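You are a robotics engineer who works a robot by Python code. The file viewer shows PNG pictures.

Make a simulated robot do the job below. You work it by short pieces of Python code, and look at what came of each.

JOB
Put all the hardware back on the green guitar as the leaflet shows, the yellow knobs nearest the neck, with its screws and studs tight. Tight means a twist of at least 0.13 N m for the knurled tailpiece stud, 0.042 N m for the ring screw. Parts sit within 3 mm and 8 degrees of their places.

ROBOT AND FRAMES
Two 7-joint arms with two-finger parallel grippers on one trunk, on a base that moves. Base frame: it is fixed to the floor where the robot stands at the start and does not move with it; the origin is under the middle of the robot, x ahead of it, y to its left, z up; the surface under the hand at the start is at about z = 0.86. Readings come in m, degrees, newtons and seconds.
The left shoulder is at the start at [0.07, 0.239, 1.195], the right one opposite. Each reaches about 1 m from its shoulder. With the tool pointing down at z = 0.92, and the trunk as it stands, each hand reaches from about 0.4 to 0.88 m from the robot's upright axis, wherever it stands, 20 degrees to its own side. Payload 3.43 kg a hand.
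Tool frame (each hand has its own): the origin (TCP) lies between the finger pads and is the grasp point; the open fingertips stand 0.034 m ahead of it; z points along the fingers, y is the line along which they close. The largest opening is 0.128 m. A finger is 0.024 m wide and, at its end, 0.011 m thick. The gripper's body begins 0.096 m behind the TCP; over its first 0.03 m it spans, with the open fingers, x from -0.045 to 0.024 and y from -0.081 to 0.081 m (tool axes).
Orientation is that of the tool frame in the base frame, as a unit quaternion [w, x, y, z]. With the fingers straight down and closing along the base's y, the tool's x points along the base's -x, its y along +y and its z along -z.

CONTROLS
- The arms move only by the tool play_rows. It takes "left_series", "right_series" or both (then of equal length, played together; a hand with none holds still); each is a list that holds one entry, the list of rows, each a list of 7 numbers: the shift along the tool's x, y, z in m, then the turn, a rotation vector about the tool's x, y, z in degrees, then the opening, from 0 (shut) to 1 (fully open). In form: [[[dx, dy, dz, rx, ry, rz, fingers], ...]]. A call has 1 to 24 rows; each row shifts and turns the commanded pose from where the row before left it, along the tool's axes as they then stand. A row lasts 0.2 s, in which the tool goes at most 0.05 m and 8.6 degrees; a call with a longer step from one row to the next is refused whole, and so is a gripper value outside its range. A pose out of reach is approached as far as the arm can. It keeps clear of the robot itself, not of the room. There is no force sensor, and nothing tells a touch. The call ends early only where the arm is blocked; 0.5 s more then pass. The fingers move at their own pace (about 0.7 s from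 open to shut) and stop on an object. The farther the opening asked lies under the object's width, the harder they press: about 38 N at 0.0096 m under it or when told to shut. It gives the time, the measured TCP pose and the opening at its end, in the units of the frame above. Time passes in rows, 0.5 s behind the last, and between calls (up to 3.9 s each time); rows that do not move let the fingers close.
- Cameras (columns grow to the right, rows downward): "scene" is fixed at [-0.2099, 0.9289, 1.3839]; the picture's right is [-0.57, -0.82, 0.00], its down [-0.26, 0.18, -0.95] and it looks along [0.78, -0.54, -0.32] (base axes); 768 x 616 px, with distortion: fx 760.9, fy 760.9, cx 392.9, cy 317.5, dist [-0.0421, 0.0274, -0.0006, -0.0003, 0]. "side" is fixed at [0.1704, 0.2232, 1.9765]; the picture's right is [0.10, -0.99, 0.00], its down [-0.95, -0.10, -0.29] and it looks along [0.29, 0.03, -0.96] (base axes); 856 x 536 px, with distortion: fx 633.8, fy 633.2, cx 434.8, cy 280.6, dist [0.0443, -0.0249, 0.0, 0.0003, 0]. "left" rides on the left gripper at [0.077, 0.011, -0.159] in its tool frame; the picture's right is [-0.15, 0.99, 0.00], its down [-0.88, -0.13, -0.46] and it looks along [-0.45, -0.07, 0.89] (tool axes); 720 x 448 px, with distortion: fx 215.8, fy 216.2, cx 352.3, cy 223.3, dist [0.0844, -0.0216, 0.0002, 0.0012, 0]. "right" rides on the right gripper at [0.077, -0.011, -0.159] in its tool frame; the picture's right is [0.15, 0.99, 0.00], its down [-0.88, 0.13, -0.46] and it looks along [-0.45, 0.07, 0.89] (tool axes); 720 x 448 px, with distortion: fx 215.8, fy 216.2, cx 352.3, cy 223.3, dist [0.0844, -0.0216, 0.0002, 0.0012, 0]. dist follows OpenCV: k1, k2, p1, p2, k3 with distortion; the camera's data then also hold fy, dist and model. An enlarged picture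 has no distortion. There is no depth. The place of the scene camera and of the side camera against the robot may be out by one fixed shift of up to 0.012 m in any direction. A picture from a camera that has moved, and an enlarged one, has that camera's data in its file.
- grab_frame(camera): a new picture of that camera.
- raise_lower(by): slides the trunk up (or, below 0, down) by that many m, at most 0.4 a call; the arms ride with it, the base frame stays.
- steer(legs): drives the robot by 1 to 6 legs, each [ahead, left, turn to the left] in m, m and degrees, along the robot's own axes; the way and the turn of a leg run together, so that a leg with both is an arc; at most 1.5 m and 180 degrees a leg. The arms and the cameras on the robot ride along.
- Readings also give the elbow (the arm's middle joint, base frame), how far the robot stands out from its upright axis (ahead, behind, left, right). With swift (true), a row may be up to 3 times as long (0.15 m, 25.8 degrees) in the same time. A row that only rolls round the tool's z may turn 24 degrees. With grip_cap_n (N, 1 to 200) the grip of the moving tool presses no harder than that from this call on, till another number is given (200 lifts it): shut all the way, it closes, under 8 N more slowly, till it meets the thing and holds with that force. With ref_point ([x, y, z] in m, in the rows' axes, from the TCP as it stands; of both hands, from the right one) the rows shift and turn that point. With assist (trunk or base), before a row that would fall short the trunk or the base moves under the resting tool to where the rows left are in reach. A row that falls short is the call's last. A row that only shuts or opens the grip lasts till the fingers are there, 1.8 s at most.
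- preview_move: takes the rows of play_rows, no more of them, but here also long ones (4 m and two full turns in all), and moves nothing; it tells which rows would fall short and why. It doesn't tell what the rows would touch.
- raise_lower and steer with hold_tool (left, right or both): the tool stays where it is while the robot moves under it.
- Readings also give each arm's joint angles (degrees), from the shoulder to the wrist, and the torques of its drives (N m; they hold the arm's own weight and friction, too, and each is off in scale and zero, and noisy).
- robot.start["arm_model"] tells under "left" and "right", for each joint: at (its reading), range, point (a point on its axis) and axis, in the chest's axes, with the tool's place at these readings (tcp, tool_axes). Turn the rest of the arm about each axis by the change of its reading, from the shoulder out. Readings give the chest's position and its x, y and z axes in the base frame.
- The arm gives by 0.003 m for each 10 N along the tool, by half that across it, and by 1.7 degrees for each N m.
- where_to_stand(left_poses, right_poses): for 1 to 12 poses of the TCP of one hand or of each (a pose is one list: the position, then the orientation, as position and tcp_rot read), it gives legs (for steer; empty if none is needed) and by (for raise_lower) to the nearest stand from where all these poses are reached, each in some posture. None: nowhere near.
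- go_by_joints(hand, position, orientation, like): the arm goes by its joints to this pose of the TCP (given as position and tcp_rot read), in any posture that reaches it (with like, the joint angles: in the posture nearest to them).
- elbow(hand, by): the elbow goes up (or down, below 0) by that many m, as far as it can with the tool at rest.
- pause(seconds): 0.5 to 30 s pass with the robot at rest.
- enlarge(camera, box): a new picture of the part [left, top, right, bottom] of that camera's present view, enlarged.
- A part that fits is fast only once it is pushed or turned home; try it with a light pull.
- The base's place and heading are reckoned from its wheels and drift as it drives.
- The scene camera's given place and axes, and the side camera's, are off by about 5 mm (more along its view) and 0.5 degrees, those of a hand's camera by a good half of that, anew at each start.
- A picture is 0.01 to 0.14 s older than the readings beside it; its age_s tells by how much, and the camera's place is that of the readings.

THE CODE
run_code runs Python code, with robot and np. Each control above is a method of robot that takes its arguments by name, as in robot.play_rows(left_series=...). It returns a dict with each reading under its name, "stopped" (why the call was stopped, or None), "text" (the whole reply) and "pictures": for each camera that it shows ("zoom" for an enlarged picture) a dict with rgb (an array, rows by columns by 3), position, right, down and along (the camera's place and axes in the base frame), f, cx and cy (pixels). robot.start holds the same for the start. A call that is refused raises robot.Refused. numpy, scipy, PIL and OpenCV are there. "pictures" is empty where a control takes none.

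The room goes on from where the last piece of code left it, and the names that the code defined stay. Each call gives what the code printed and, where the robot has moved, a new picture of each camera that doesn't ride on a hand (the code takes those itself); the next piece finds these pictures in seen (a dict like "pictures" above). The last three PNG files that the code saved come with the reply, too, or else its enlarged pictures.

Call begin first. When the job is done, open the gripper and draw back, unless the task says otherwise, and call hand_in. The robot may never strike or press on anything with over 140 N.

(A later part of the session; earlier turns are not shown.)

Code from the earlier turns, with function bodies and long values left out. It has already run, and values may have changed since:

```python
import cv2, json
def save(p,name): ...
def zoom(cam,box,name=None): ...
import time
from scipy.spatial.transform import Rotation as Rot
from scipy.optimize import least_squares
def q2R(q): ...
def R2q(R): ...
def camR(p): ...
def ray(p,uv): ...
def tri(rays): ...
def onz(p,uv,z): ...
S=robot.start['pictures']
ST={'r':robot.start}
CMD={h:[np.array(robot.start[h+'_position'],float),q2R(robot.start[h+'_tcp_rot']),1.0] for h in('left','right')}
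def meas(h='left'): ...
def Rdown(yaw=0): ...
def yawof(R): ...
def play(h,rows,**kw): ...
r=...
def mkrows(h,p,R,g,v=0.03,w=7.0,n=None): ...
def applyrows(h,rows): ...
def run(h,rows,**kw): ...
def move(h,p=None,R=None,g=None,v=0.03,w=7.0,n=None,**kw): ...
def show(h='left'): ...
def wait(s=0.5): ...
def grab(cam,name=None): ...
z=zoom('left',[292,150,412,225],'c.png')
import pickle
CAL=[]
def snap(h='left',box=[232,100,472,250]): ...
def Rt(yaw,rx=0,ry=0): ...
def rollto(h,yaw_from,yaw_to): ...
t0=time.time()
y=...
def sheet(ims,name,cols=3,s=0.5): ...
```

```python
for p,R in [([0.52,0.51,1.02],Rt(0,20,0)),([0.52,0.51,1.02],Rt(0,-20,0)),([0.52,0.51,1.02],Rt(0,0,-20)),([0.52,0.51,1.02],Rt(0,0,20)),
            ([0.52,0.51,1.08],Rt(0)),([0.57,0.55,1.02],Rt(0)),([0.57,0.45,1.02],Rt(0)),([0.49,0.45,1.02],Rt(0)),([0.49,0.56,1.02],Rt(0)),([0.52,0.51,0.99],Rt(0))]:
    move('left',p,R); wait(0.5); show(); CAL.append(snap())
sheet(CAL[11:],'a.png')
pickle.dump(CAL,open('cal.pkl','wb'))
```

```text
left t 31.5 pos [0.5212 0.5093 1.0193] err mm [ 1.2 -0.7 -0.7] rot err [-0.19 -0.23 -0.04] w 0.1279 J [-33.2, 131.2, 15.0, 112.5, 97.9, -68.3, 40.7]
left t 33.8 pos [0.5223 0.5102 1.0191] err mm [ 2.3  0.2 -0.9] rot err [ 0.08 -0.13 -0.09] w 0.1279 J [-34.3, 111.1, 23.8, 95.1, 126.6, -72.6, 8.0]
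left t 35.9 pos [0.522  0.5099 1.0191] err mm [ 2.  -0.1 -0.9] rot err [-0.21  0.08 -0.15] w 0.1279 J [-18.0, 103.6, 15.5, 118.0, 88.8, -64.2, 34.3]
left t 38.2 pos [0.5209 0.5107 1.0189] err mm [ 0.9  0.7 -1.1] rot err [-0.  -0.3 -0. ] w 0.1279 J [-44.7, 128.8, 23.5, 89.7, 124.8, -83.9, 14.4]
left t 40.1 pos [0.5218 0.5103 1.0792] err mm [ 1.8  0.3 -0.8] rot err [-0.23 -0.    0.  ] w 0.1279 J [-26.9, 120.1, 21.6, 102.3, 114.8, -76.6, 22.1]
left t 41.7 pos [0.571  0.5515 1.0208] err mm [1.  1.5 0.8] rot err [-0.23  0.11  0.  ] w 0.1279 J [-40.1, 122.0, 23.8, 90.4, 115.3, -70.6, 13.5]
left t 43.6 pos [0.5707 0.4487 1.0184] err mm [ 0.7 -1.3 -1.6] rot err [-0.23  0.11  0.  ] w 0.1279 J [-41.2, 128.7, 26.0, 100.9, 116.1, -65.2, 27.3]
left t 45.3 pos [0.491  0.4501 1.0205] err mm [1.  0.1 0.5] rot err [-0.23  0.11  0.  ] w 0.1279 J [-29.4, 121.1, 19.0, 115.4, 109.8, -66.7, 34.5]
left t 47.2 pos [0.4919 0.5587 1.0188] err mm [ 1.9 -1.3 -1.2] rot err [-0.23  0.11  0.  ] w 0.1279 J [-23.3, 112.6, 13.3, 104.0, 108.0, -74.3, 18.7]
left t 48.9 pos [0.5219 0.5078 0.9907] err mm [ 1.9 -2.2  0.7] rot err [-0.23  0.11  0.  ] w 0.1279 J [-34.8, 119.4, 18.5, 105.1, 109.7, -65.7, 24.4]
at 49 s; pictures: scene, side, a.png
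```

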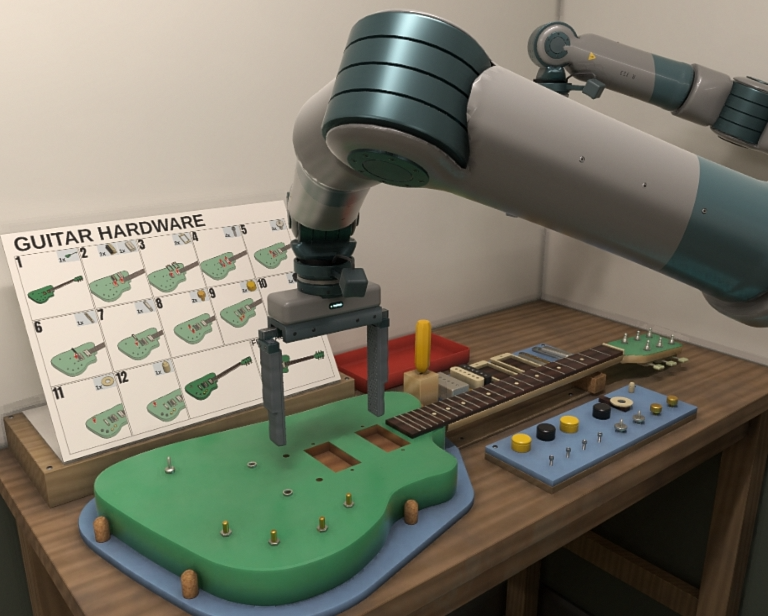

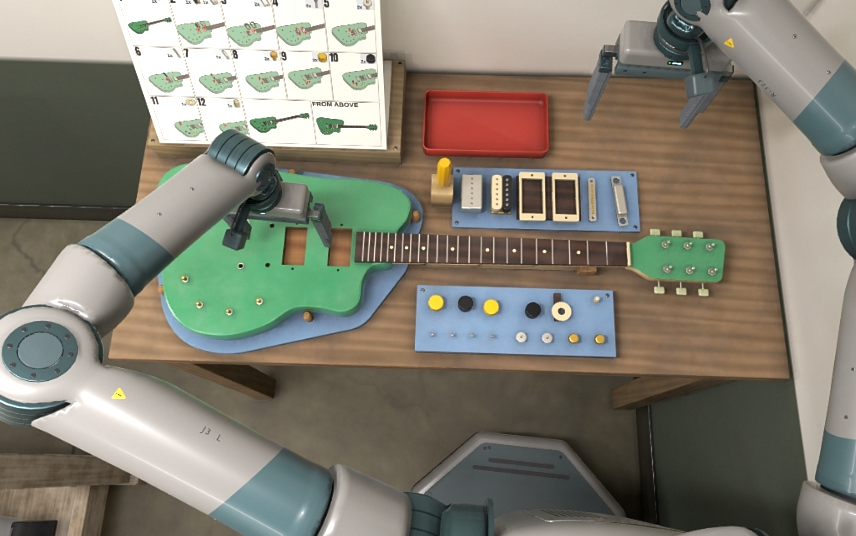

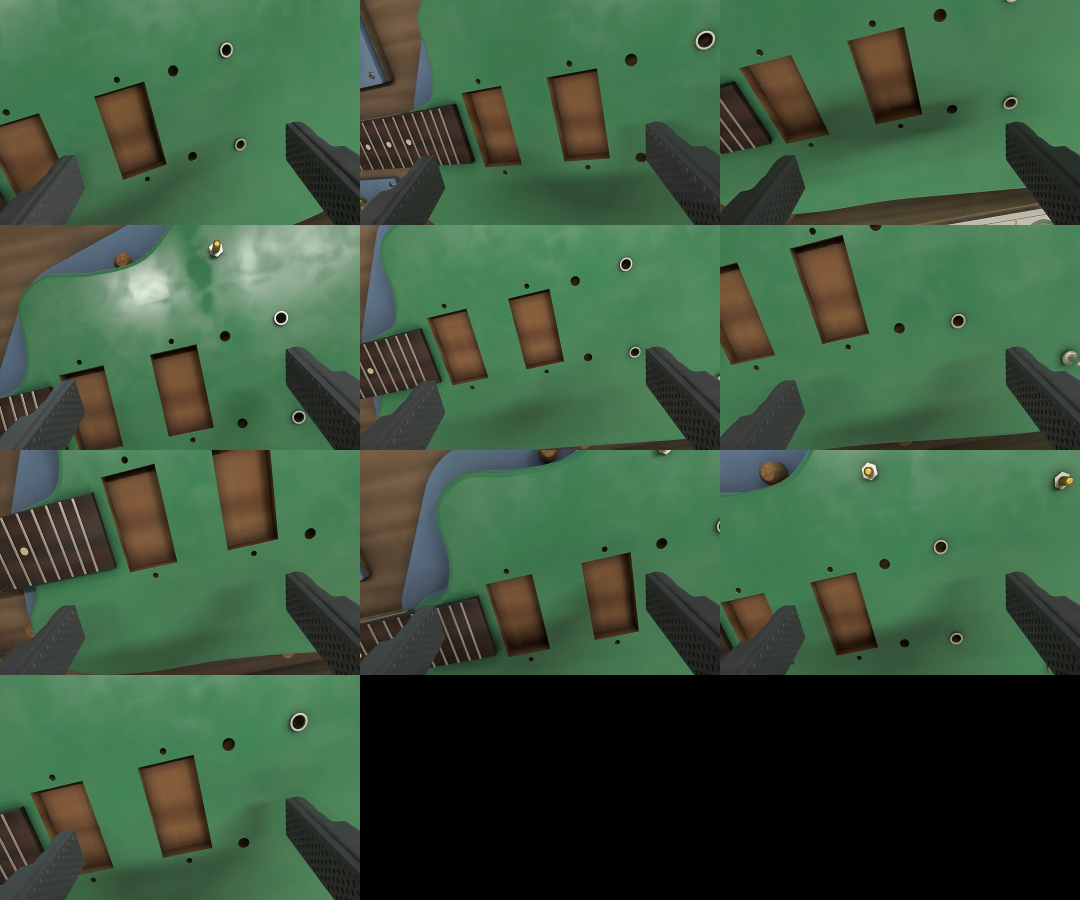

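```python
from scipy import ndimage as ndi
def orth(R):
    U,_,V=np.linalg.svd(R); return U@V
def proj(p,X):
    X=np.asarray(X,float); Y=(X-p['position'])@camR(p)
    x=Y[...,0]/Y[...,2]; y=Y[...,1]/Y[...,2]
    if p.get('dist') is not None:
        k1,k2,p1,p2,k3=p['dist']; r2=x*x+y*y; s=1+k1*r2+k2*r2*r2
        x,y=x*s+2*p1*x*y+p2*(r2+2*x*x),y*s+p1*(r2+2*y*y)+2*p2*x*y
    return np.stack([p['f']*x+p['cx'],p.get('fy',p['f'])*y+p['cy']],-1)
def samp(p,X,img=None):
    uv=proj(p,X).astype(np.float32); im=p['rgb'].astype(np.float32) if img is None else img
    return cv2.remap(im,uv[...,0],uv[...,1],cv2.INTER_CUBIC,borderMode=cv2.BORDER_CONSTANT,borderValue=0)
def ortho(p,c,hx,hy=None,res=0.0001):
    hy=hx if hy is None else hy
    xs=c[0]+np.arange(int(round(hx/res)),-int(round(hx/res))-1,-1)*res; ys=c[1]+np.arange(int(round(hy/res)),-int(round(hy/res))-1,-1)*res
    X=np.stack([*np.meshgrid(xs,ys,indexing='ij'),np.full((len(xs),len(ys)),c[2])],-1)
    return samp(p,X),xs,ys
def inview(p,X,m=8):
    uv=proj(p,X); H,W=p['rgb'].shape[:2]; return m<uv[0]<W-m and m<uv[1]<H-m
def gray(im): return im[...,1] if im.ndim==3 else im
def findcirc(p,X,r,search=0.003,pol=1,chan=gray,band=0.0005,arc=None,fixr=False):
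    """circle of radius r on plane z; pol=+1: brighter outside; 0: any colour edge"""
    X=np.array(X,float); res=max(0.0001,r/40)
    o,xs,ys=ortho(p,X,r+search+0.001,res=res)
    th=np.linspace(0,2*np.pi,72,endpoint=False) if arc is None else np.radians(np.linspace(arc[0],arc[1],60))
    n=int(search/res); c0=len(xs)//2
    if n>0:
        g=ndi.gaussian_filter(chan(o) if pol else o,(1.5,1.5) if pol else (1.5,1.5,0))
        gx=-np.gradient(g,axis=0); gy=-np.gradient(g,axis=1)
        sc=np.zeros((2*n+1,2*n+1))
        for t in th:
            i=c0-int(round(r*np.cos(t)/res)); j=c0-int(round(r*np.sin(t)/res))
            d=gx[i-n:i+n+1,j-n:j+n+1]*np.cos(t)+gy[i-n:i+n+1,j-n:j+n+1]*np.sin(t)
            d=d*pol if pol else np.linalg.norm(d,axis=-1)
            sc+=np.sign(d)*np.sqrt(np.abs(d))
        i,j=np.unravel_index(np.argmax(sc),sc.shape); c=np.array([xs[c0-n+i],ys[c0-n+j]])
    else: c=X[:2].copy()
    rr=r
    for it in range(2):
        s=np.linspace(-band,band,41); U=np.stack([np.cos(th),np.sin(th)],1)
        P=c+U[:,None,:]*(rr+s)[None,:,None]; v=samp(p,np.concatenate([P,np.full(P.shape[:2]+(1,),X[2])],-1))
        if pol: d=pol*ndi.gaussian_filter1d(chan(v),2.5,axis=1,order=1,mode='nearest')
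        else: d=np.linalg.norm(ndi.gaussian_filter1d(v,2.5,axis=1,order=1,mode='nearest'),axis=-1)
        k=np.argmax(d,1); st=d[np.arange(len(th)),k]; ok=(k>1)&(k<39)&(st>0.25*np.median(st))&(st>0.15)
        if ok.sum()<12: return None
        E=P[np.arange(len(th)),k][ok]
        f=lambda a:(np.linalg.norm(E-a[:2]*1e-3,axis=1)-(r if fixr else a[2]*1e-3))*1e3
        so=least_squares(f,np.r_[c,rr]*1e3,loss='cauchy',f_scale=0.06); c=so.x[:2]*1e-3; rr=r if fixr else so.x[2]*1e-3
    inl=(np.abs(so.fun)<0.15).sum()/len(th)
    Xn=np.r_[c,X[2]]
    return dict(X=Xn,r=rr,q=inl,uv=proj(p,Xn),st=float(np.median(st)))
p=CAL[0]
F0={n:onz(p,uv,0.92) for n,uv in dict(sNn=(118,196),sNf=(193,390),sBn=(324,146),sBf=(374,352),pn=(446,134),pf=(476,318),bn=(575,92)).items()}
F0['bf']=onz(CAL[4],(551,374),0.92)
RAD=dict(sNn=.002,sNf=.002,sBn=.002,sBf=.002,pn=.004,pf=.004,bn=.0042,bf=.0042)
print(F0)
OBS=[]
for k,p in enumerate(CAL):
    s=''
    for n,X in F0.items():
        if not inview(p,X,20): continue
        d=findcirc(p,X,RAD[n],0.007)
        if d and d['q']>0.7 and d['st']>0.8: OBS.append((k,n,d['uv'])); s+=f" {n}:{((d['X']-X)[:2]*1e3).round(1)} r{d['r']*1e3:.2f}"
    print(k,s)
```

```text
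{'sNn': array([0.484 , 0.4252, 0.92  ]), 'sNf': array([0.5679, 0.4313, 0.92  ]), 'sBn': array([0.4776, 0.5039, 0.92  ]), 'sBf': array([0.5613, 0.5103, 0.92  ]), 'pn': array([0.4799, 0.5475, 0.92  ]), 'pf': array([0.5522, 0.5532, 0.92  ]), 'bn': array([0.4726, 0.5929, 0.92  ]), 'bf': array([0.5558, 0.6009, 0.92  ])}
0  sNn:[-0.1 -0.2] r2.21 sNf:[-0.4  0. ] r2.21 sBn:[ 0.2 -0.3] r2.19 sBf:[-0.1 -0.3] r2.16 pn:[-0.1 -0.3] r4.14 pf:[ 0.2 -0.4] r4.15 bn:[ 0.1 -0.1] r4.19
1  sNn:[ 1.  -1.3] r2.20 sNf:[ 0.9 -0.9] r2.22 sBn:[ 1.1 -1.2] r2.19 sBf:[ 1.2 -1. ] r2.18 pn:[ 0.8 -1.1] r4.15 pf:[ 1.5 -1. ] r4.13
2  sNf:[ 0.1 -0.8] r2.19 sBn:[ 0.8 -1.3] r2.22 sBf:[ 0.6 -1.2] r2.17 pn:[ 0.5 -1.3] r4.17 pf:[ 0.9 -1.2] r4.12 bn:[-0.1  0.2] r4.16
3  sNn:[ 0.4 -0.1] r2.32 sBn:[ 0.5 -0. ] r2.30 sBf:[0.4 0.1] r2.21 pn:[0.2 0.2] r4.27 pf:[0.7 0.2] r4.15
4  sNn:[1.6 0. ] r2.21 sBn:[1.8 0.5] r2.20 sBf:[2.1 0.5] r2.20 pn:[1.5 0.7] r4.17 pf:[2.3 0.7] r4.16 bn:[1.5 1.5] r4.21 bf:[0.3 0. ] r4.11
5  sBn:[ 1.7 -2.2] r2.19 sBf:[ 2. -2.] r2.22 pn:[ 1.4 -1.9] r4.18 pf:[ 2.1 -1.8] r4.17 bf:[-0.2 -3.5] r4.16
6  sNf:[ 0.5 -1.1] r2.18 sBn:[ 0.8 -1.3] r2.22 sBf:[ 1.  -1.2] r2.18 pn:[ 0.6 -1.2] r4.28 pf:[ 1.3 -1.2] r4.16 bn:[-0.3 -1.4] r4.25
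7  sNn:[-0.4 -1.5] r2.16 sBn:[-0.1 -1.2] r2.23 sBf:[ 0.2 -1.1] r2.19 pn:[-0.4 -0.9] r4.22 pf:[ 0.4 -1. ] r4.17 bn:[-2.  -0.7] r4.25
8  sNf:[-0.5 -0.5] r2.22 sBn:[-0.1 -0.6] r2.20 sBf:[ 0.  -0.7] r2.18 pn:[-0.4 -0.4] r4.20 pf:[ 0.4 -0.6] r4.19 bn:[-2.1  0.5] r4.19 bf:[-3.4 -1.3] r4.21
9  sNn:[-0.  -1.2] r2.17 sBn:[ 0.3 -1.3] r2.19 sBf:[-0.1 -1.2] r2.18 pn:[-0.  -1.3] r4.18 pf:[ 0.2 -1.4] r4.13
10  sNn:[ 1.4 -2.6] r2.20 sNf:[ 1.  -2.3] r2.20 sBn:[ 1.6 -2.7] r2.19 sBf:[ 1.2 -2.7] r2.18 pn:[ 1.3 -2.9] r4.13 pf:[ 1.4 -3. ] r4.13 bn:[ 1.4 -2.8] r4.15
11  sBn:[ 1.  -2.3] r2.18 sBf:[ 0.7 -2.4] r2.18 pn:[ 0.8 -2.5] r4.13 pf:[ 1.  -2.6] r4.12 bn:[ 1.  -1.7] r4.16 bf:[-0.8 -3.3] r4.08
12  sNn:[ 1.4 -1.4] r2.20 sNf:[ 1.3 -0.9] r2.21 sBn:[ 1.6 -1. ] r2.19 sBf:[ 1.5 -0.9] r2.18 pn:[ 1.3 -0.8] r4.16 pf:[ 1.7 -0.9] r4.14 bn:[ 1.4 -1. ] r4.22
13  sNn:[-1.5 -2. ] r2.21 sNf:[-1.6 -1.9] r2.17 sBn:[-1.2 -1.9] r2.20 sBf:[-1.3 -2.1] r2.19 pn:[-1.5 -1.9] r4.15 pf:[-1.1 -2.1] r4.14 bf:[-2.2 -3.3] r4.07
14  sNn:[ 1.9 -2. ] r2.19 sBn:[ 1.9 -1.4] r2.21 sBf:[ 2.5 -1.1] r2.19 pn:[ 1.7 -1. ] r4.19 pf:[ 2.7 -0.9] r4.18 bn:[ 1.  -0.4] r4.21 bf:[-0.1 -1.8] r4.17
15  sNn:[ 2.6 -3.4] r2.19 sNf:[ 2.5 -3.1] r2.16 sBn:[ 2.8 -3.1] r2.19 sBf:[ 2.8 -3.1] r2.15 pn:[ 2.5 -3. ] r4.14 pf:[ 3. -3.] r4.14 bn:[ 2.5 -2.8] r4.17 bf:[ 0.8 -4.4] r4.11
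16  sNf:[ 1.4 -2.1] r2.22 sBf:[ 1.7 -2. ] r2.19 pf:[ 1.9 -1.9] r4.16 bf:[-0.7 -3.5] r4.15
17  sNf:[ 1.1 -2. ] r2.20 sBf:[ 1.5 -2.1] r2.20 pf:[ 1.8 -2. ] r4.14
18  sNn:[ 0.3 -2.2] r2.19 sNf:[ 0.4 -1.7] r2.19 sBn:[ 0.3 -1.9] r2.17 sBf:[ 0.5 -1.8] r2.19 pn:[ 0.  -1.8] r4.15
19  sNn:[ 0.3 -0.5] r2.19 sBn:[ 0.5 -0.2] r2.19 sBf:[ 0.6 -0.2] r2.20 pn:[ 0.2 -0. ] r4.16 pf:[ 0.7 -0.2] r4.15 bn:[ 0.7 -0.2] r4.16 bf:[-0.8 -1.9] r4.09
20  sNn:[ 1.2 -2.5] r2.22 sNf:[ 1.5 -2.2] r2.21 sBn:[ 1.4 -1.9] r2.20 sBf:[ 1.9 -1.9] r2.20 pn:[ 1.2 -1.6] r4.18 pf:[ 2.  -1.7] r4.17 bn:[ 1.3 -0.9] r4.22
at 49 s; pictures: none, as the robot has not moved
```

```python
# nominal tool->camera
Rs=[Rot.from_matrix(p['tcp'][1].T@orth(camR(p))) for p in CAL]; Rtc0=Rot.concatenate(Rs).mean().as_matrix()
ts=np.array([p['tcp'][1].T@(p['position']-p['tcp'][0]) for p in CAL]); ttc0=ts.mean(0)
print(ttc0,ts.std(0),Rtc0)
def toolfromcam(p,Rtc,ttc):
    R=orth(camR(p))@Rtc.T; return np.array(p['position'])-R@ttc,R
for p in CAL: p['rd']=toolfromcam(p,Rtc0,ttc0)
names=list(F0)
def rv(a): return Rot.from_rotvec(a).as_matrix()
def runBA(prior,sp=0.0007,sr=0.002):
    def unpack(x):
        Rtc=Rtc0@rv(x[0:3]); ttc=ttc0+x[3:6]
        F={n:F0[n]+x[6+3*i:9+3*i] for i,n in enumerate(names)}; o=6+3*len(names)
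        return Rtc,ttc,F,x[o:].reshape(-1,6)
    def res(x):
        Rtc,ttc,F,D=unpack(x); out=[]; C=[]
        for p,d in zip(CAL,D):
            t,R=p[prior]; R=rv(d[3:])@R; t=t+d[:3]; C.append((t+R@ttc,R@Rtc))
        for k,n,uv in OBS:
            Y=(F[n]-C[k][0])@C[k][1]; p=CAL[k]; out+=list((Y[:2]/Y[2]*p['f']+[p['cx'],p['cy']]-uv)/(0.15 if n[0]!='b' else 0.3))
        return np.r_[out,(D[:,:3]/sp).ravel(),(D[:,3:]/sr).ravel(),x[:3]/0.006,x[3:6]/0.003]
    so=least_squares(res,np.zeros(6+3*len(names)+6*len(CAL)),x_scale=1e-3,loss='soft_l1',f_scale=2)
    cov=np.linalg.inv(so.jac.T@so.jac)
    return unpack(so.x),so,np.sqrt(np.diag(cov))
for prior in('rd','cmd'):
    (Rtc,ttc,F,D),so,sd=runBA(prior)
    print(prior,'cost',so.cost,'pix rms',np.sqrt((so.fun[:2*len(OBS)]**2).mean())*0.15,'he',np.degrees(so.x[:3]),so.x[3:6]*1e3,'sd',np.degrees(sd[:3]),sd[3:6]*1e3)
    print('pose dev sd',D[:,:3].std(0)*1e3,np.degrees(D[:,3:].std(0)))
    for n in names: print(n,F[n])
    print(np.c_[D[:,:3]*1e3,np.degrees(D[:,3:])].round(2))
```

```text
[ 0.077   0.0113 -0.1589] [0.0009 0.0009 0.0009] [[-0.1461 -0.8807 -0.4506]
 [ 0.9893 -0.1302 -0.0663]
 [-0.0003 -0.4554  0.8903]]
rd cost 33.03851650744105 pix rms 0.02774892463428723 he [0.1271 0.1129 0.2856] [ 0.6173 -0.3215  1.6078] sd [0.0481 0.0882 0.15  ] [0.4593 0.3574 1.2768]
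pose dev sd [0.5779 0.6421 0.7783] [0.0435 0.0215 0.0369]
sNn [0.4838 0.4234 0.9163]
sNf [0.5682 0.4296 0.9163]
sBn [0.4779 0.5028 0.9163]
sBf [0.5623 0.5091 0.9163]
pn [0.4802 0.5469 0.9163]
pf [0.5536 0.5524 0.9163]
bn [0.4728 0.5924 0.9192]
bf [0.5542 0.5984 0.9193]
[[ 0.81 -1.05  0.88 -0.05 -0.02  0.02]
 [ 0.17  0.1  -0.07 -0.03  0.   -0.04]
 [ 0.35  0.41  0.63  0.01 -0.03 -0.01]
 [ 0.26 -0.55  0.04  0.01  0.02 -0.03]
 [-0.41 -1.69 -0.76 -0.04  0.   -0.03]
 [-0.9   0.17 -0.88  0.01  0.02 -0.07]
 [-0.63 -0.24 -0.24 -0.06 -0.01  0.04]
 [-0.05 -0.11 -0.56  0.    0.    0.04]
 [ 0.17 -0.08 -0.22  0.02 -0.02  0.07]
 [ 0.33 -0.02  1.12 -0.03 -0.01 -0.01]
 [-0.59  1.19  1.37  0.11  0.03 -0.02]
 [ 0.07 -0.29  0.88 -0.01 -0.01  0.03]
 [-0.62  0.31  0.01  0.07 -0.06  0.01]
 [ 1.15  0.49  0.53 -0.04  0.02  0.  ]
 [ 0.08 -0.18 -1.91 -0.02  0.01 -0.03]
 [-1.42  1.1   0.49  0.08  0.02 -0.01]
 [ 0.14  0.5  -0.13  0.04 -0.01 -0.02]
 [-0.04 -0.04 -0.33 -0.02 -0.    0.03]
 [ 0.37 -0.   -0.33  0.02  0.   -0.07]
 [ 0.6  -0.78  0.33 -0.03  0.01  0.03]
 [-0.11  0.42 -1.16 -0.01  0.03  0.06]]
cmd cost 31.71675603409102 pix rms 0.034834091241489486 he [0.0718 0.0538 0.2177] [ 0.6484  0.0674 -0.4459] sd [0.0492 0.0902 0.1543] [0.4746 0.363  1.2451]
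pose dev sd [0.3044 0.5584 0.4422] [0.069  0.0588 0.0977]
sNn [0.4833 0.4232 0.9174]
sNf [0.5682 0.4295 0.9176]
sBn [0.4773 0.503  0.9174]
sBf [0.5622 0.5094 0.9175]
pn [0.4795 0.5473 0.9174]
pf [0.5534 0.5529 0.9176]
bn [0.4721 0.593  0.9204]
bf [0.5539 0.5991 0.9207]
[[-0.19  0.32 -0.14 -0.    0.02  0.03]
 [-0.38  0.27 -0.02  0.04  0.01 -0.02]
 [-0.28  0.27  0.18  0.02  0.03  0.1 ]
 [-0.51  0.18  0.41  0.02  0.02 -0.06]
 [-0.47 -0.09  0.05 -0.01  0.11 -0.09]
 [ 0.34  0.31 -0.27  0.01 -0.01 -0.05]
 [ 0.3   0.33  0.09  0.1   0.    0.01]
 [ 0.17  0.09 -0.35 -0.06 -0.02  0.07]
 [ 0.25  0.28 -0.39 -0.03  0.06  0.19]
 [ 0.17  0.2  -0.34  0.08 -0.08 -0.16]
 [-0.13  0.11 -0.19 -0.04  0.02 -0.05]
 [-0.   -0.58  0.44 -0.02 -0.08 -0.07]
 [ 0.26  0.04  0.31  0.23 -0.17 -0.17]
 [ 0.43  0.06  0.19 -0.04 -0.04 -0.23]
 [-0.02 -0.15 -0.69  0.01 -0.04  0.04]
 [ 0.09 -0.62 -0.6  -0.06 -0.01  0.07]
 [-0.09  1.32  1.03 -0.03  0.    0.05]
 [ 0.18 -0.34 -0.58 -0.05 -0.01  0.05]
 [-0.26  0.17 -0.04 -0.    0.05  0.07]
 [-0.43 -1.14  0.22 -0.09  0.07  0.07]
 [ 0.56 -1.41  0.88 -0.07  0.03  0.05]]
at 49 s; pictures: none, as the robot has not moved
```

```python
for p in CAL:
    p['mix']=((2*p['cmd'][0]+p['rd'][0]+(p['tcp'][0]))/4,p['rd'][1])
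print('rd-cmd',np.mean([p['rd'][0]-p['cmd'][0] for p in CAL],0)*1e3,'tcp-cmd',np.mean([p['tcp'][0]-p['cmd'][0] for p in CAL],0)*1e3)
print(np.degrees(np.mean([Rot.from_matrix(p['rd'][1]@p['cmd'][1].T).as_rotvec() for p in CAL],0)))
(Rtc,ttc,F,D),so,sd=runBA('mix',0.0004,0.0007)
print('cost',so.cost,'he',np.degrees(so.x[:3]),so.x[3:6]*1e3,'sd',np.degrees(sd[:3]),sd[3:6]*1e3)
print('pose dev sd',D[:,:3].std(0)*1e3,np.degrees(D[:,3:].std(0)))
for n in names: print(n,F[n])
print(np.c_[(np.array([p['mix'][0]-p['cmd'][0] for p in CAL])+D[:,:3])*1e3].round(2).T)
move('left',[0.52,0.51,1.01])
FI=[]
for g in (1,0.6,0.3,0.1,0):
    move('left',g=g,n=4); wait(0.5); z=snap(box=[272,155,432,255]); z['w']=ST['r']['left_gripper_width']; FI.append(z); print(g,z['w'])
sheet(FI[:4],'a.png',2,1); save(FI[4],'b.png')
```

```text
rd-cmd [ 0.8352 -0.0815 -0.4121] tcp-cmd [ 1.281  -0.1048 -0.3857]
[-0.1015  0.0699 -0.0179]
cost 33.93580222448075 he [0.1317 0.0808 0.3498] [ 0.5085 -0.1541  0.3214] sd [0.0345 0.0597 0.0989] [0.2966 0.2437 0.7762]
pose dev sd [0.2183 0.35   0.3471] [0.0146 0.0065 0.0282]
sNn [0.4835 0.4232 0.9169]
sNf [0.5682 0.4294 0.9169]
sBn [0.4777 0.5029 0.9169]
sBf [0.5624 0.5091 0.9169]
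pn [0.48   0.5472 0.9169]
pf [0.5537 0.5525 0.9169]
bn [0.4726 0.5928 0.9199]
bf [0.5543 0.5987 0.9199]
[[ 0.4   0.1   0.3  -0.38  0.22  1.01  0.86  0.47  0.8   0.58  0.43  0.33  0.88  0.77  0.26  0.91  0.75  0.64  0.34  0.35  1.11]
 [ 0.26  0.21  0.28  0.11 -0.1   0.2  -0.19 -0.13  0.4  -0.13  0.37 -0.81  0.19 -0.01 -0.09 -0.28  1.25 -0.32  0.4  -1.19 -1.46]
 [-0.34 -0.19 -0.02  0.24 -0.13 -0.38  0.   -0.51 -0.59 -0.48 -0.52 -0.    0.01 -0.04 -0.92 -0.97  0.56 -0.83 -0.08 -0.02  0.72]]
1 0.1279
0.6 0.0766
0.3 0.0387
0.1 0.0127
0 0.0
at 58 s; pictures: scene, side, a.png, b.png
```

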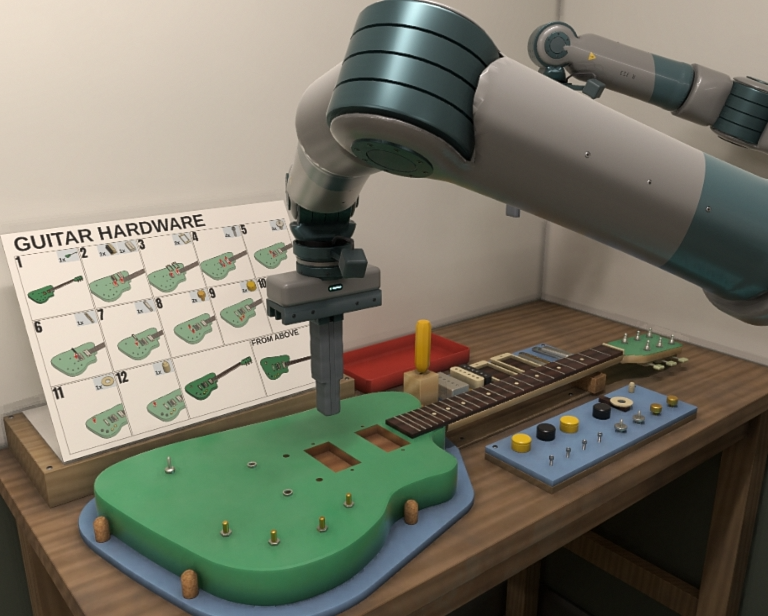

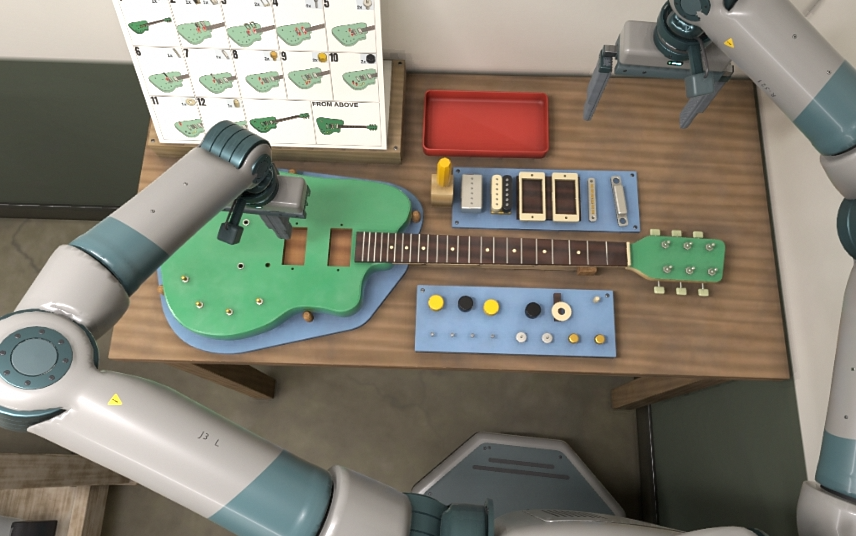

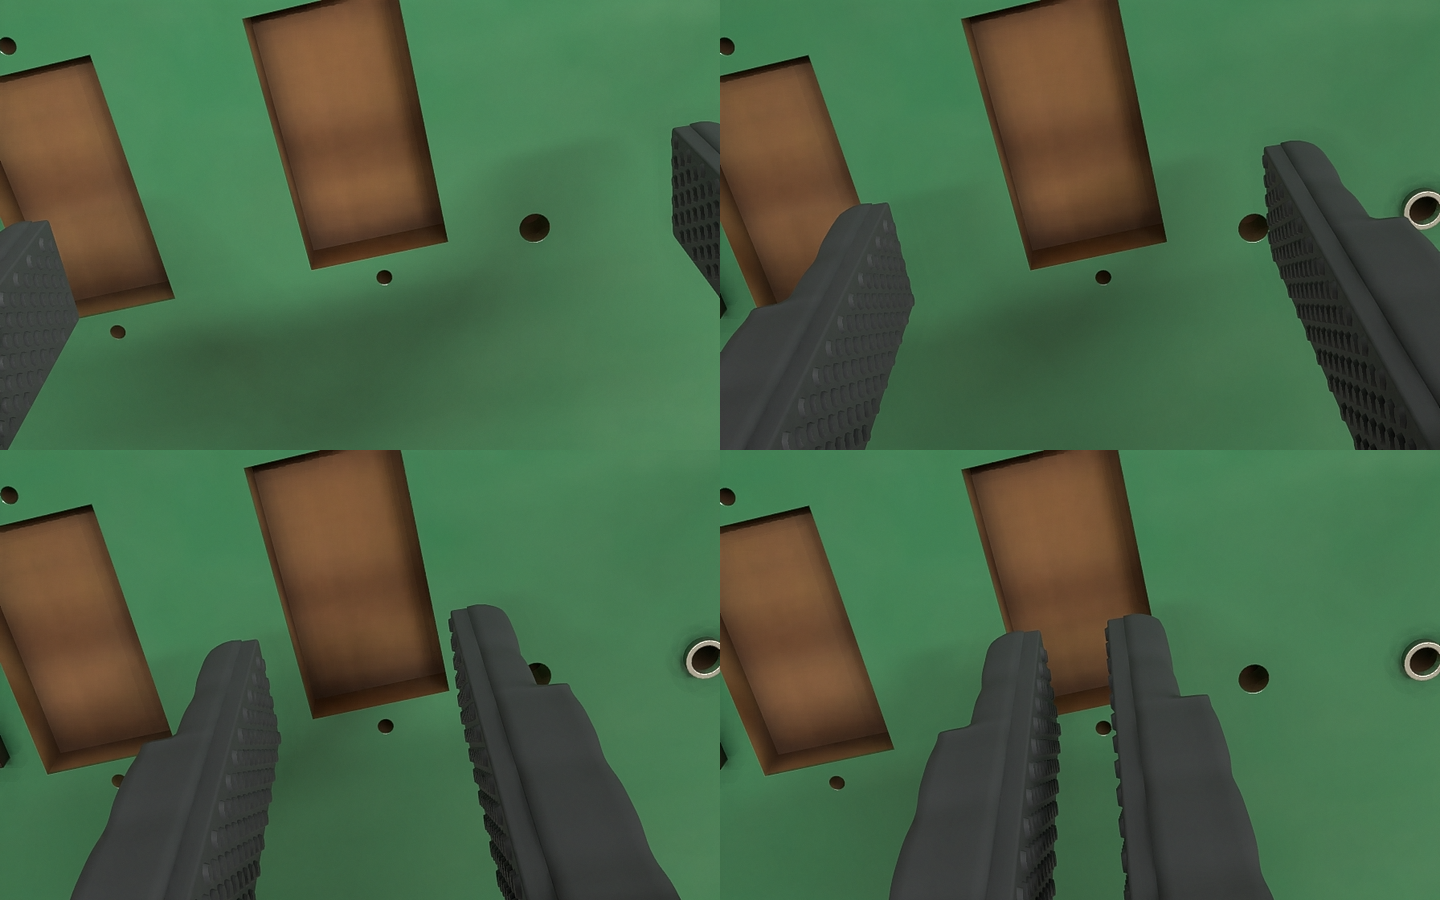

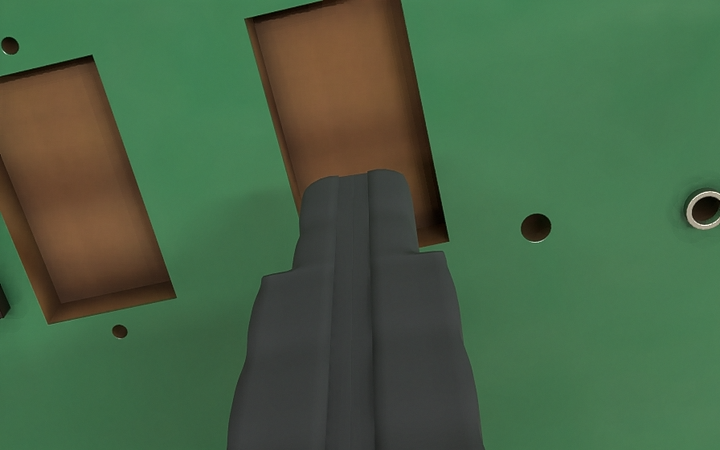

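```python
HE={'left':(Rtc.copy(),ttc.copy())}; NOM={'left':(Rtc0.copy(),ttc0.copy())}
BIAS=np.array([0.0005,0,-0.0002])
def settool(p,t,R,h='left'):
    Rc=R@HE[h][0]; p['position']=t+R@HE[h][1]; p['right'],p['down'],p['along']=Rc.T; p['T']=(t.copy(),R.copy()); return p
def fix(p,h='left',free=True):
    p=dict(p)
    if 'rd' not in p: p['rd']=toolfromcam(p,*NOM[h])
    t=(2*p['cmd'][0]+p['rd'][0]+p['tcp'][0])/4 if free else (p['rd'][0]+p['tcp'][0])/2-BIAS
    p['h']=h
    return settool(p,t,p['rd'][1],h)
def intool(p):
    q=dict(p); Rc,t=HE[p.get('h','left')]; q['position']=t; q['right'],q['down'],q['along']=Rc.T; return q
def draw(p,pts=(),lines=(),s=1,im=None):
    im=cv2.resize(p['rgb'],None,fx=s,fy=s,interpolation=cv2.INTER_CUBIC) if im is None else im
    f=lambda X:np.round(((proj(p,X)+0.5)*s-0.5)*16).astype(np.int32)
    for X in pts: cv2.circle(im,tuple(int(v) for v in f(X)),32,(255,0,0),1,cv2.LINE_AA,4)
    for L in lines: cv2.polylines(im,[f(np.array(L))],False,(255,0,255),1,cv2.LINE_AA,4)
    return im
ims=[]
for z in FI[:4]:
    q=intool(fix(z)); w=z['w']/2
    ims.append(draw(q,lines=[[[.012,s*w,-.02],[.012,s*w,.034],[-.012,s*w,.034],[-.012,s*w,-.02]] for s in(1,-1)]))
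sheet(ims,'a.png',2,1)
for k,p in enumerate(CAL):
    t,R=p['mix']; q=settool(dict(p),t+D[k,:3],rv(D[k,3:])@R); q['h']='left'; CAL[k]=q
def look(box=[232,100,472,250],h='left',free=True): 
    z=snap(h,box); z['w']=ST['r'][h+'_gripper_width']; return fix(z,h,free)
move('left',[0.52,0.45,1.08],g=1)
move('left',[0.62,0.12,1.08])
move('left',[0.65,0.12,1.03]); wait(); show()
grab('left','b.png'); M1=[look()]; save(M1[0],'c.png')
```

```text
left t 63.6 pos [0.6105 0.1691 1.0721] err mm [-39.5  49.1  42.1] rot err [-0.23 -0.11 -0.11] w 0.1282 J [-66.3, 146.5, 72.9, 99.1, 108.7, -83.4, 61.5]
at 64 s; pictures: scene, side, a.png, b.png, c.png
```

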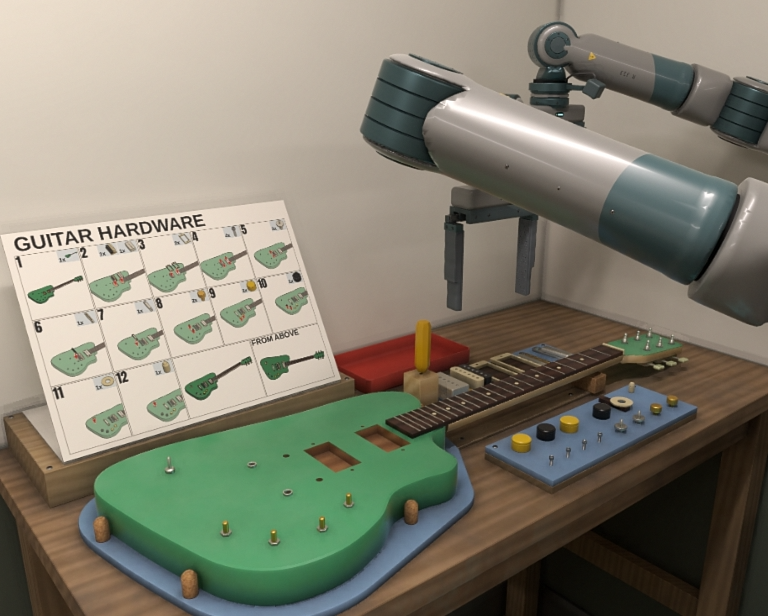

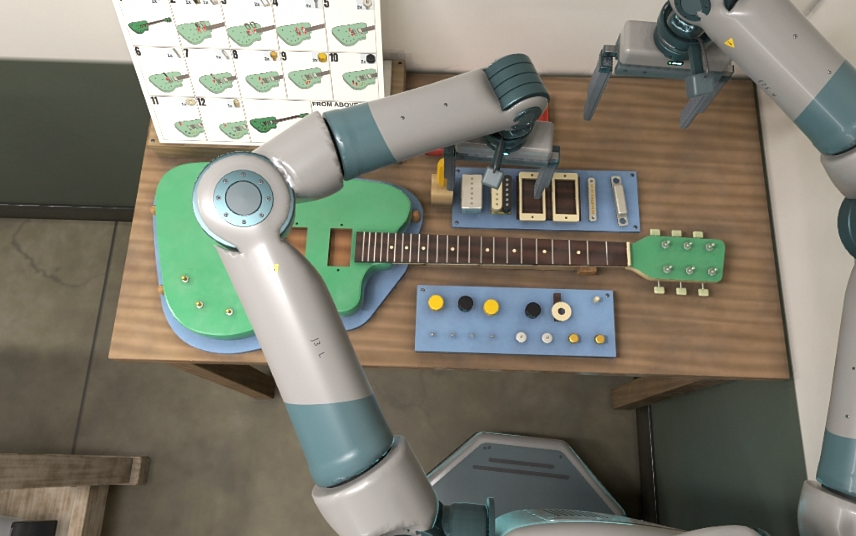

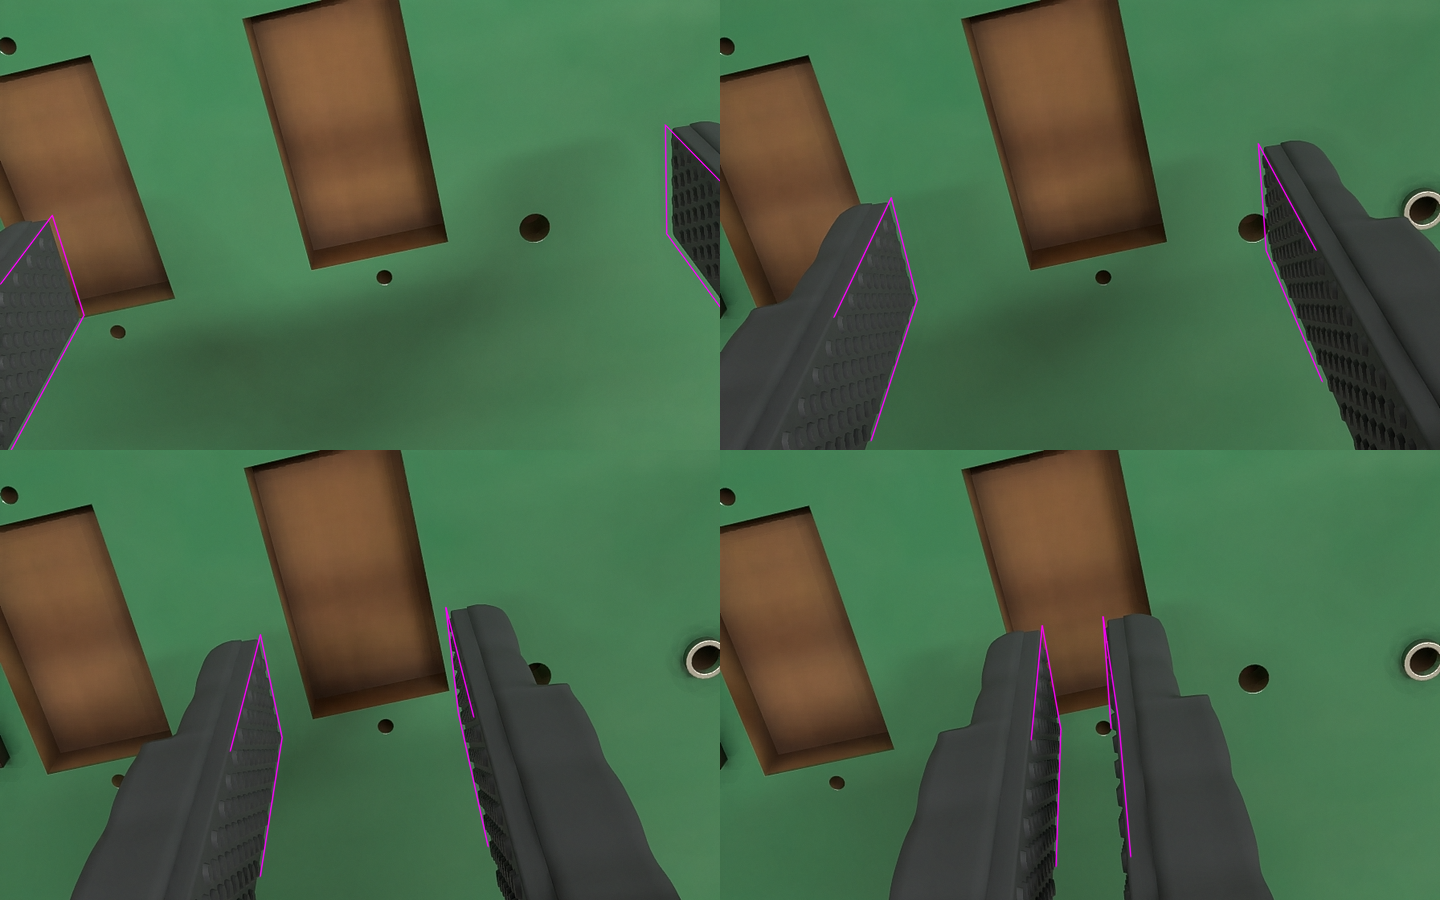

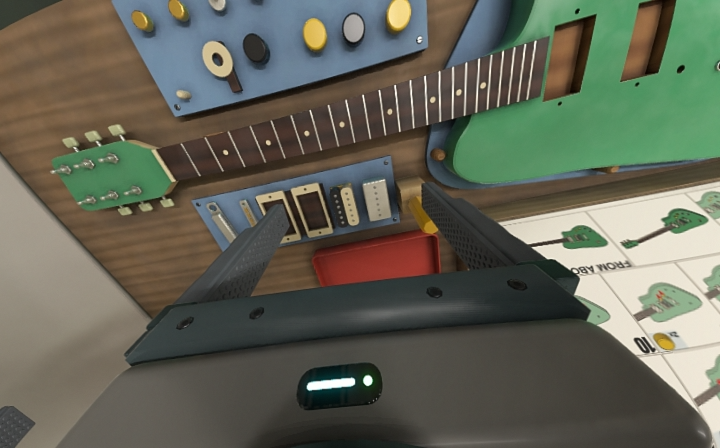

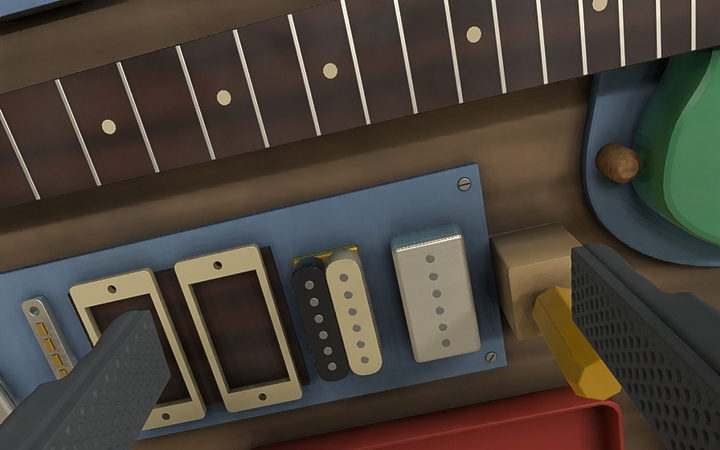

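```python
print(ST['r']['text'])
AM=robot.start['arm_model']
def fk(h,J,chest=None):
    m=AM[h]; R=np.eye(3); t=np.zeros(3); pts=[]
    for j in range(7):
        a=np.array(m['axis'][j]); a=a/np.linalg.norm(a); c=np.array(m['point'][j]); pts.append(R@c+t)
        Rj=rv(a*np.radians(J[j]-m['at'][j])); t=t+R@(c-Rj@c); R=R@Rj
    ch=np.array(ST['r']['chest position']) if chest is None else np.array(chest); A=np.array(ST['r']['chest axes']).T
    return ch+A@(R@np.array(m['tcp'])+t),A@R@np.array(m['tool_axes']).T,[ch+A@p for p in pts]
print(fk('left',ST['r']['left_joint angles']))
def ik(h,p,R,J0,chest=None,wreg=0.002):
    rg=np.array(AM[h]['range']); mid=rg.mean(1); half=(rg[:,1]-rg[:,0])/2
    def f(J):
        t,Q,_=fk(h,J,chest); return np.r_[(t-p)*100,Rot.from_matrix(Q@R.T).as_rotvec()*30,wreg*10*((J-mid)/half)**3]
    so=least_squares(f,np.clip(J0,rg[:,0]+1,rg[:,1]-1),bounds=(rg[:,0],rg[:,1]),x_scale=30)
    return so.x,np.linalg.norm(so.fun[:6]),fk(h,so.x,chest)[2][3]
rng=np.random.default_rng(0)
for P in ([0.65,0.12,0.95],[0.52,0.5,0.96]):
    sols=[]
    for i in range(25):
        rg=np.array(AM['left']['range']); J,e,el=ik('left',np.array(P),Rdown(0),rng.uniform(rg[:,0],rg[:,1]))
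        if e<0.05 and all(np.abs(J-s).max()>10 for s in sols): sols.append(J); print(P,J.round(0),el.round(2))
print(robot.preview_move(left_series=[[[0,0.05,0,0,0,0,1]]])['text'])
```

```text
t: 63.6
left_position: [0.6105, 0.1691, 1.0721]
left_tcp_rot: [0.001, 0.001, 1.0, -0.002]
left_gripper_width: 0.1282
left_joint angles: [-66.3, 146.5, 72.9, 99.1, 108.7, -83.4, 61.5]
left_joint torques: [20.48, 1.1, 8.71, -3.28, 0.3, 0.0, -0.11]
left_elbow: [0.4153, 0.4498, 1.3379]
right_position: [0.6938, -0.0226, 1.1765]
right_tcp_rot: [0.0, 0.001, 1.0, -0.002]
right_gripper_width: 0.1278
right_joint angles: [105.5, 8.5, -81.3, 61.9, -81.4, 106.6, -124.2]
right_joint torques: [24.75, 1.25, 6.72, -2.03, 0.14, 0.13, -0.29]
right_elbow: [0.4819, -0.2701, 1.3163]
trunk travel left (down, up): [-0.675, 0.265]
robot x, y, heading: [0.0019, 0.0017, 0.2]
stands out: [0.75, 0.299, 0.531, 0.349]
chest position: [0.0059, 0.0009, 1.1945]
chest axes: [[1.0, 0.0, -0.0049], [0.0, 1.0, -0.0008], [0.0049, 0.0008, 1.0]]
(array([0.606 , 0.1674, 1.0738]), array([[-1.    ,  0.002 ,  0.0046],
       [ 0.002 ,  1.    , -0.0023],
       [-0.0046, -0.0023, -1.    ]]), [array([0.0712, 0.1621, 1.195 ]), array([0.0712, 0.2383, 1.195 ]), array([0.1694, 0.3091, 1.2381]), array([0.4182, 0.4485, 1.3366]), array([0.4968, 0.3679, 1.3351]), array([0.6049, 0.1679, 1.3097]), array([0.6052, 0.1678, 1.2547])])
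[0.65, 0.12, 0.95] [ 95.  27. -99.  90.  94. -83.  63.] [0.47 0.4  1.22]
[0.65, 0.12, 0.95] [  97.   26. -102.   90.  -84.   81. -118.] [0.47 0.4  1.23]
[0.52, 0.5, 0.96] [112.  -9. 117. 106.  74.  63.  93.] [0.47 0.2  1.34]
[0.52, 0.5, 0.96] [ 109.  -11.  113.  106. -104.  -67.  -88.] [0.48 0.19 1.32]
[0.52, 0.5, 0.96] [ 90.  75. -90. 106.  90. -90.  31.] [0.21 0.64 1.2 ]
[0.52, 0.5, 0.96] [  92.   75.  -92.  106.  -90.   89. -149.] [0.21 0.64 1.2 ]
every row is in reach
at 64 s; pictures: scene, side
```

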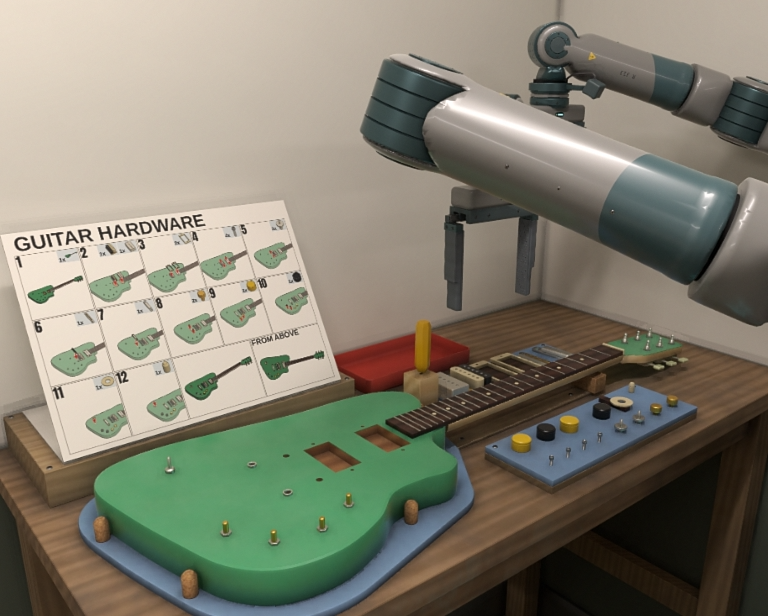

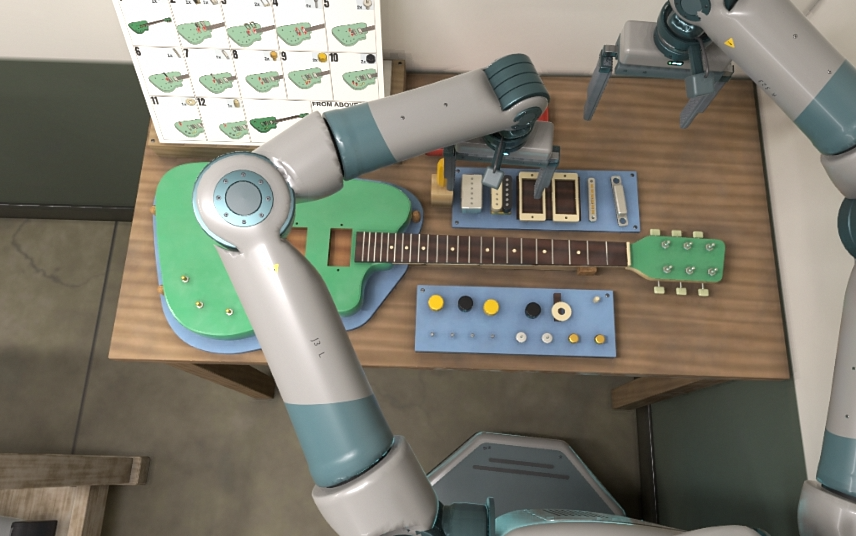

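```python
for P in ([0.42,-0.04,0.92],[0.65,-0.09,0.92],[0.62,0.72,0.96],[0.40,0.62,0.96],[0.42,0.25,0.92],[0.67,0.26,1.15]):
    J,e,el=ik('left',np.array(P),Rdown(0),np.array([92,50,-95,100,92,-85,45.])); print(P,J.round(0),round(e,3),el.round(2))
print(onz(S['side'],(790,378),0.86),onz(S['side'],(757,75),0.86))
Jr=np.array(ST['r']['right_joint angles']); Jr[0]=140
t,R,pts=fk('right',Jr); print(t,pts[3])
r=robot.go_by_joints(hand='right',position=list(t),orientation=R2q(orth(R)),like=list(Jr)); ST['r']=r; CMD['right']=[t,orth(R),1.0]; print(r['text'])
def run(h,rows,tol=0.008,**kw):
    for i in range(0,len(rows),24):
        c=rows[i:i+24]; r=play(h,c,**kw); applyrows(h,c)
        p,R=meas(h); ea=np.degrees(np.linalg.norm(Rot.from_matrix(R@CMD[h][1].T).as_rotvec()))
        if r['stopped'] or np.linalg.norm(p-CMD[h][0])>tol or ea>4 or 'short' in r['text']:
            print(r['text']); raise RuntimeError('stopped or short')
    return r
r=play('left',[[0,0.0,-0.04,0,0,0,1]]*3); print(r['text'])
```

```text
[0.42, -0.04, 0.92] [  95.   10. -102.  120.   89.  -78.  109.] 0.0 [0.5  0.28 1.23]
[0.65, -0.09, 0.92] [ 90.   1. -97.  70.  92. -84.  69.] 0.0 [0.5  0.21 1.19]
[0.62, 0.72, 0.96] [ 90.  62. -89.  46.  89. -90. -15.] 0.0 [0.3  0.6  1.19]
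[0.4, 0.62, 0.96] [ 10. 106. -26. 109. 101. -70.  12.] 0.0 [0.08 0.65 1.31]
[0.42, 0.25, 0.92] [ 91.  56. -99. 137.  84. -84.  81.] 0.0 [0.34 0.58 1.19]
[0.67, 0.26, 1.15] [ 115.   36. -104.   80.  110.  -95.   43.] 0.0 [0.4  0.46 1.34]
[ 0.3925 -0.3739  0.86  ] [ 1.0008 -0.3399  0.86  ]
[ 0.5905 -0.0248  1.5324] [ 0.3432 -0.2724  1.5257]
t: 67.0
left_position: [0.6107, 0.1688, 1.0724]
left_tcp_rot: [0.001, 0.001, 1.0, -0.002]
left_gripper_width: 0.1282
left_joint angles: [-66.3, 146.6, 72.9, 98.8, 108.8, -83.5, 61.3]
left_joint torques: [20.08, 1.38, 8.84, -2.7, 0.17, 0.03, -0.16]
left_elbow: [0.4154, 0.451, 1.3357]
right_position: [0.5914, -0.024, 1.5324]
right_tcp_rot: [0.297, 0.0, 0.955, -0.001]
right_gripper_width: 0.1278
right_joint angles: [143.6, 9.2, -88.0, 62.6, -75.6, 102.9, -124.7]
right_joint torques: [17.02, 2.94, 5.1, -4.26, -0.41, -0.17, -0.15]
right_elbow: [0.3235, -0.2762, 1.5426]
trunk travel left (down, up): [-0.675, 0.265]
robot x, y, heading: [0.0019, 0.0017, 0.2]
stands out: [0.663, 0.299, 0.53, 0.35]
chest position: [0.0051, 0.0011, 1.1935]
chest axes: [[1.0, 0.0, -0.004], [0.0, 1.0, -0.0007], [0.004, 0.0007, 1.0]]
t: 68.1
left_position: [0.6087, 0.1723, 1.1608]
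left_tcp_rot: [0.001, 0.0, 1.0, -0.005]
left_gripper_width: 0.1282
left_joint angles: [-66.0, 146.5, 85.3, 94.0, 110.4, -96.5, 60.9]
left_joint torques: [20.31, 1.55, 9.05, -2.55, 0.13, -0.02, -0.1]
left_elbow: [0.4171, 0.4495, 1.3463]
left hand out of reach, approached as far as the arm can: row 3 (row 3: joint 1, 2 at its end (1 is at the shoulder); short by 0.03 m and 0.0 degrees)
right_position: [0.591, -0.024, 1.5326]
right_tcp_rot: [0.297, 0.0, 0.955, 0.0]
right_gripper_width: 0.1278
right_joint angles: [143.6, 9.3, -88.0, 62.8, -75.6, 102.9, -124.6]
right_joint torques: [17.3, 3.25, 4.0, -4.01, -0.32, -0.15, -0.22]
right_elbow: [0.327, -0.2747, 1.5411]
left joints allow a turn about the tool's z of: [230.0, -110.0]
trunk travel left (down, up): [-0.675, 0.265]
robot x, y, heading: [0.0019, 0.0017, 0.2]
stands out: [0.661, 0.299, 0.524, 0.35]
chest position: [0.0047, 0.0009, 1.193]
chest axes: [[1.0, 0.0, -0.004], [0.0, 1.0, -0.0007], [0.004, 0.0007, 1.0]]
at 68 s; pictures: scene, side
```

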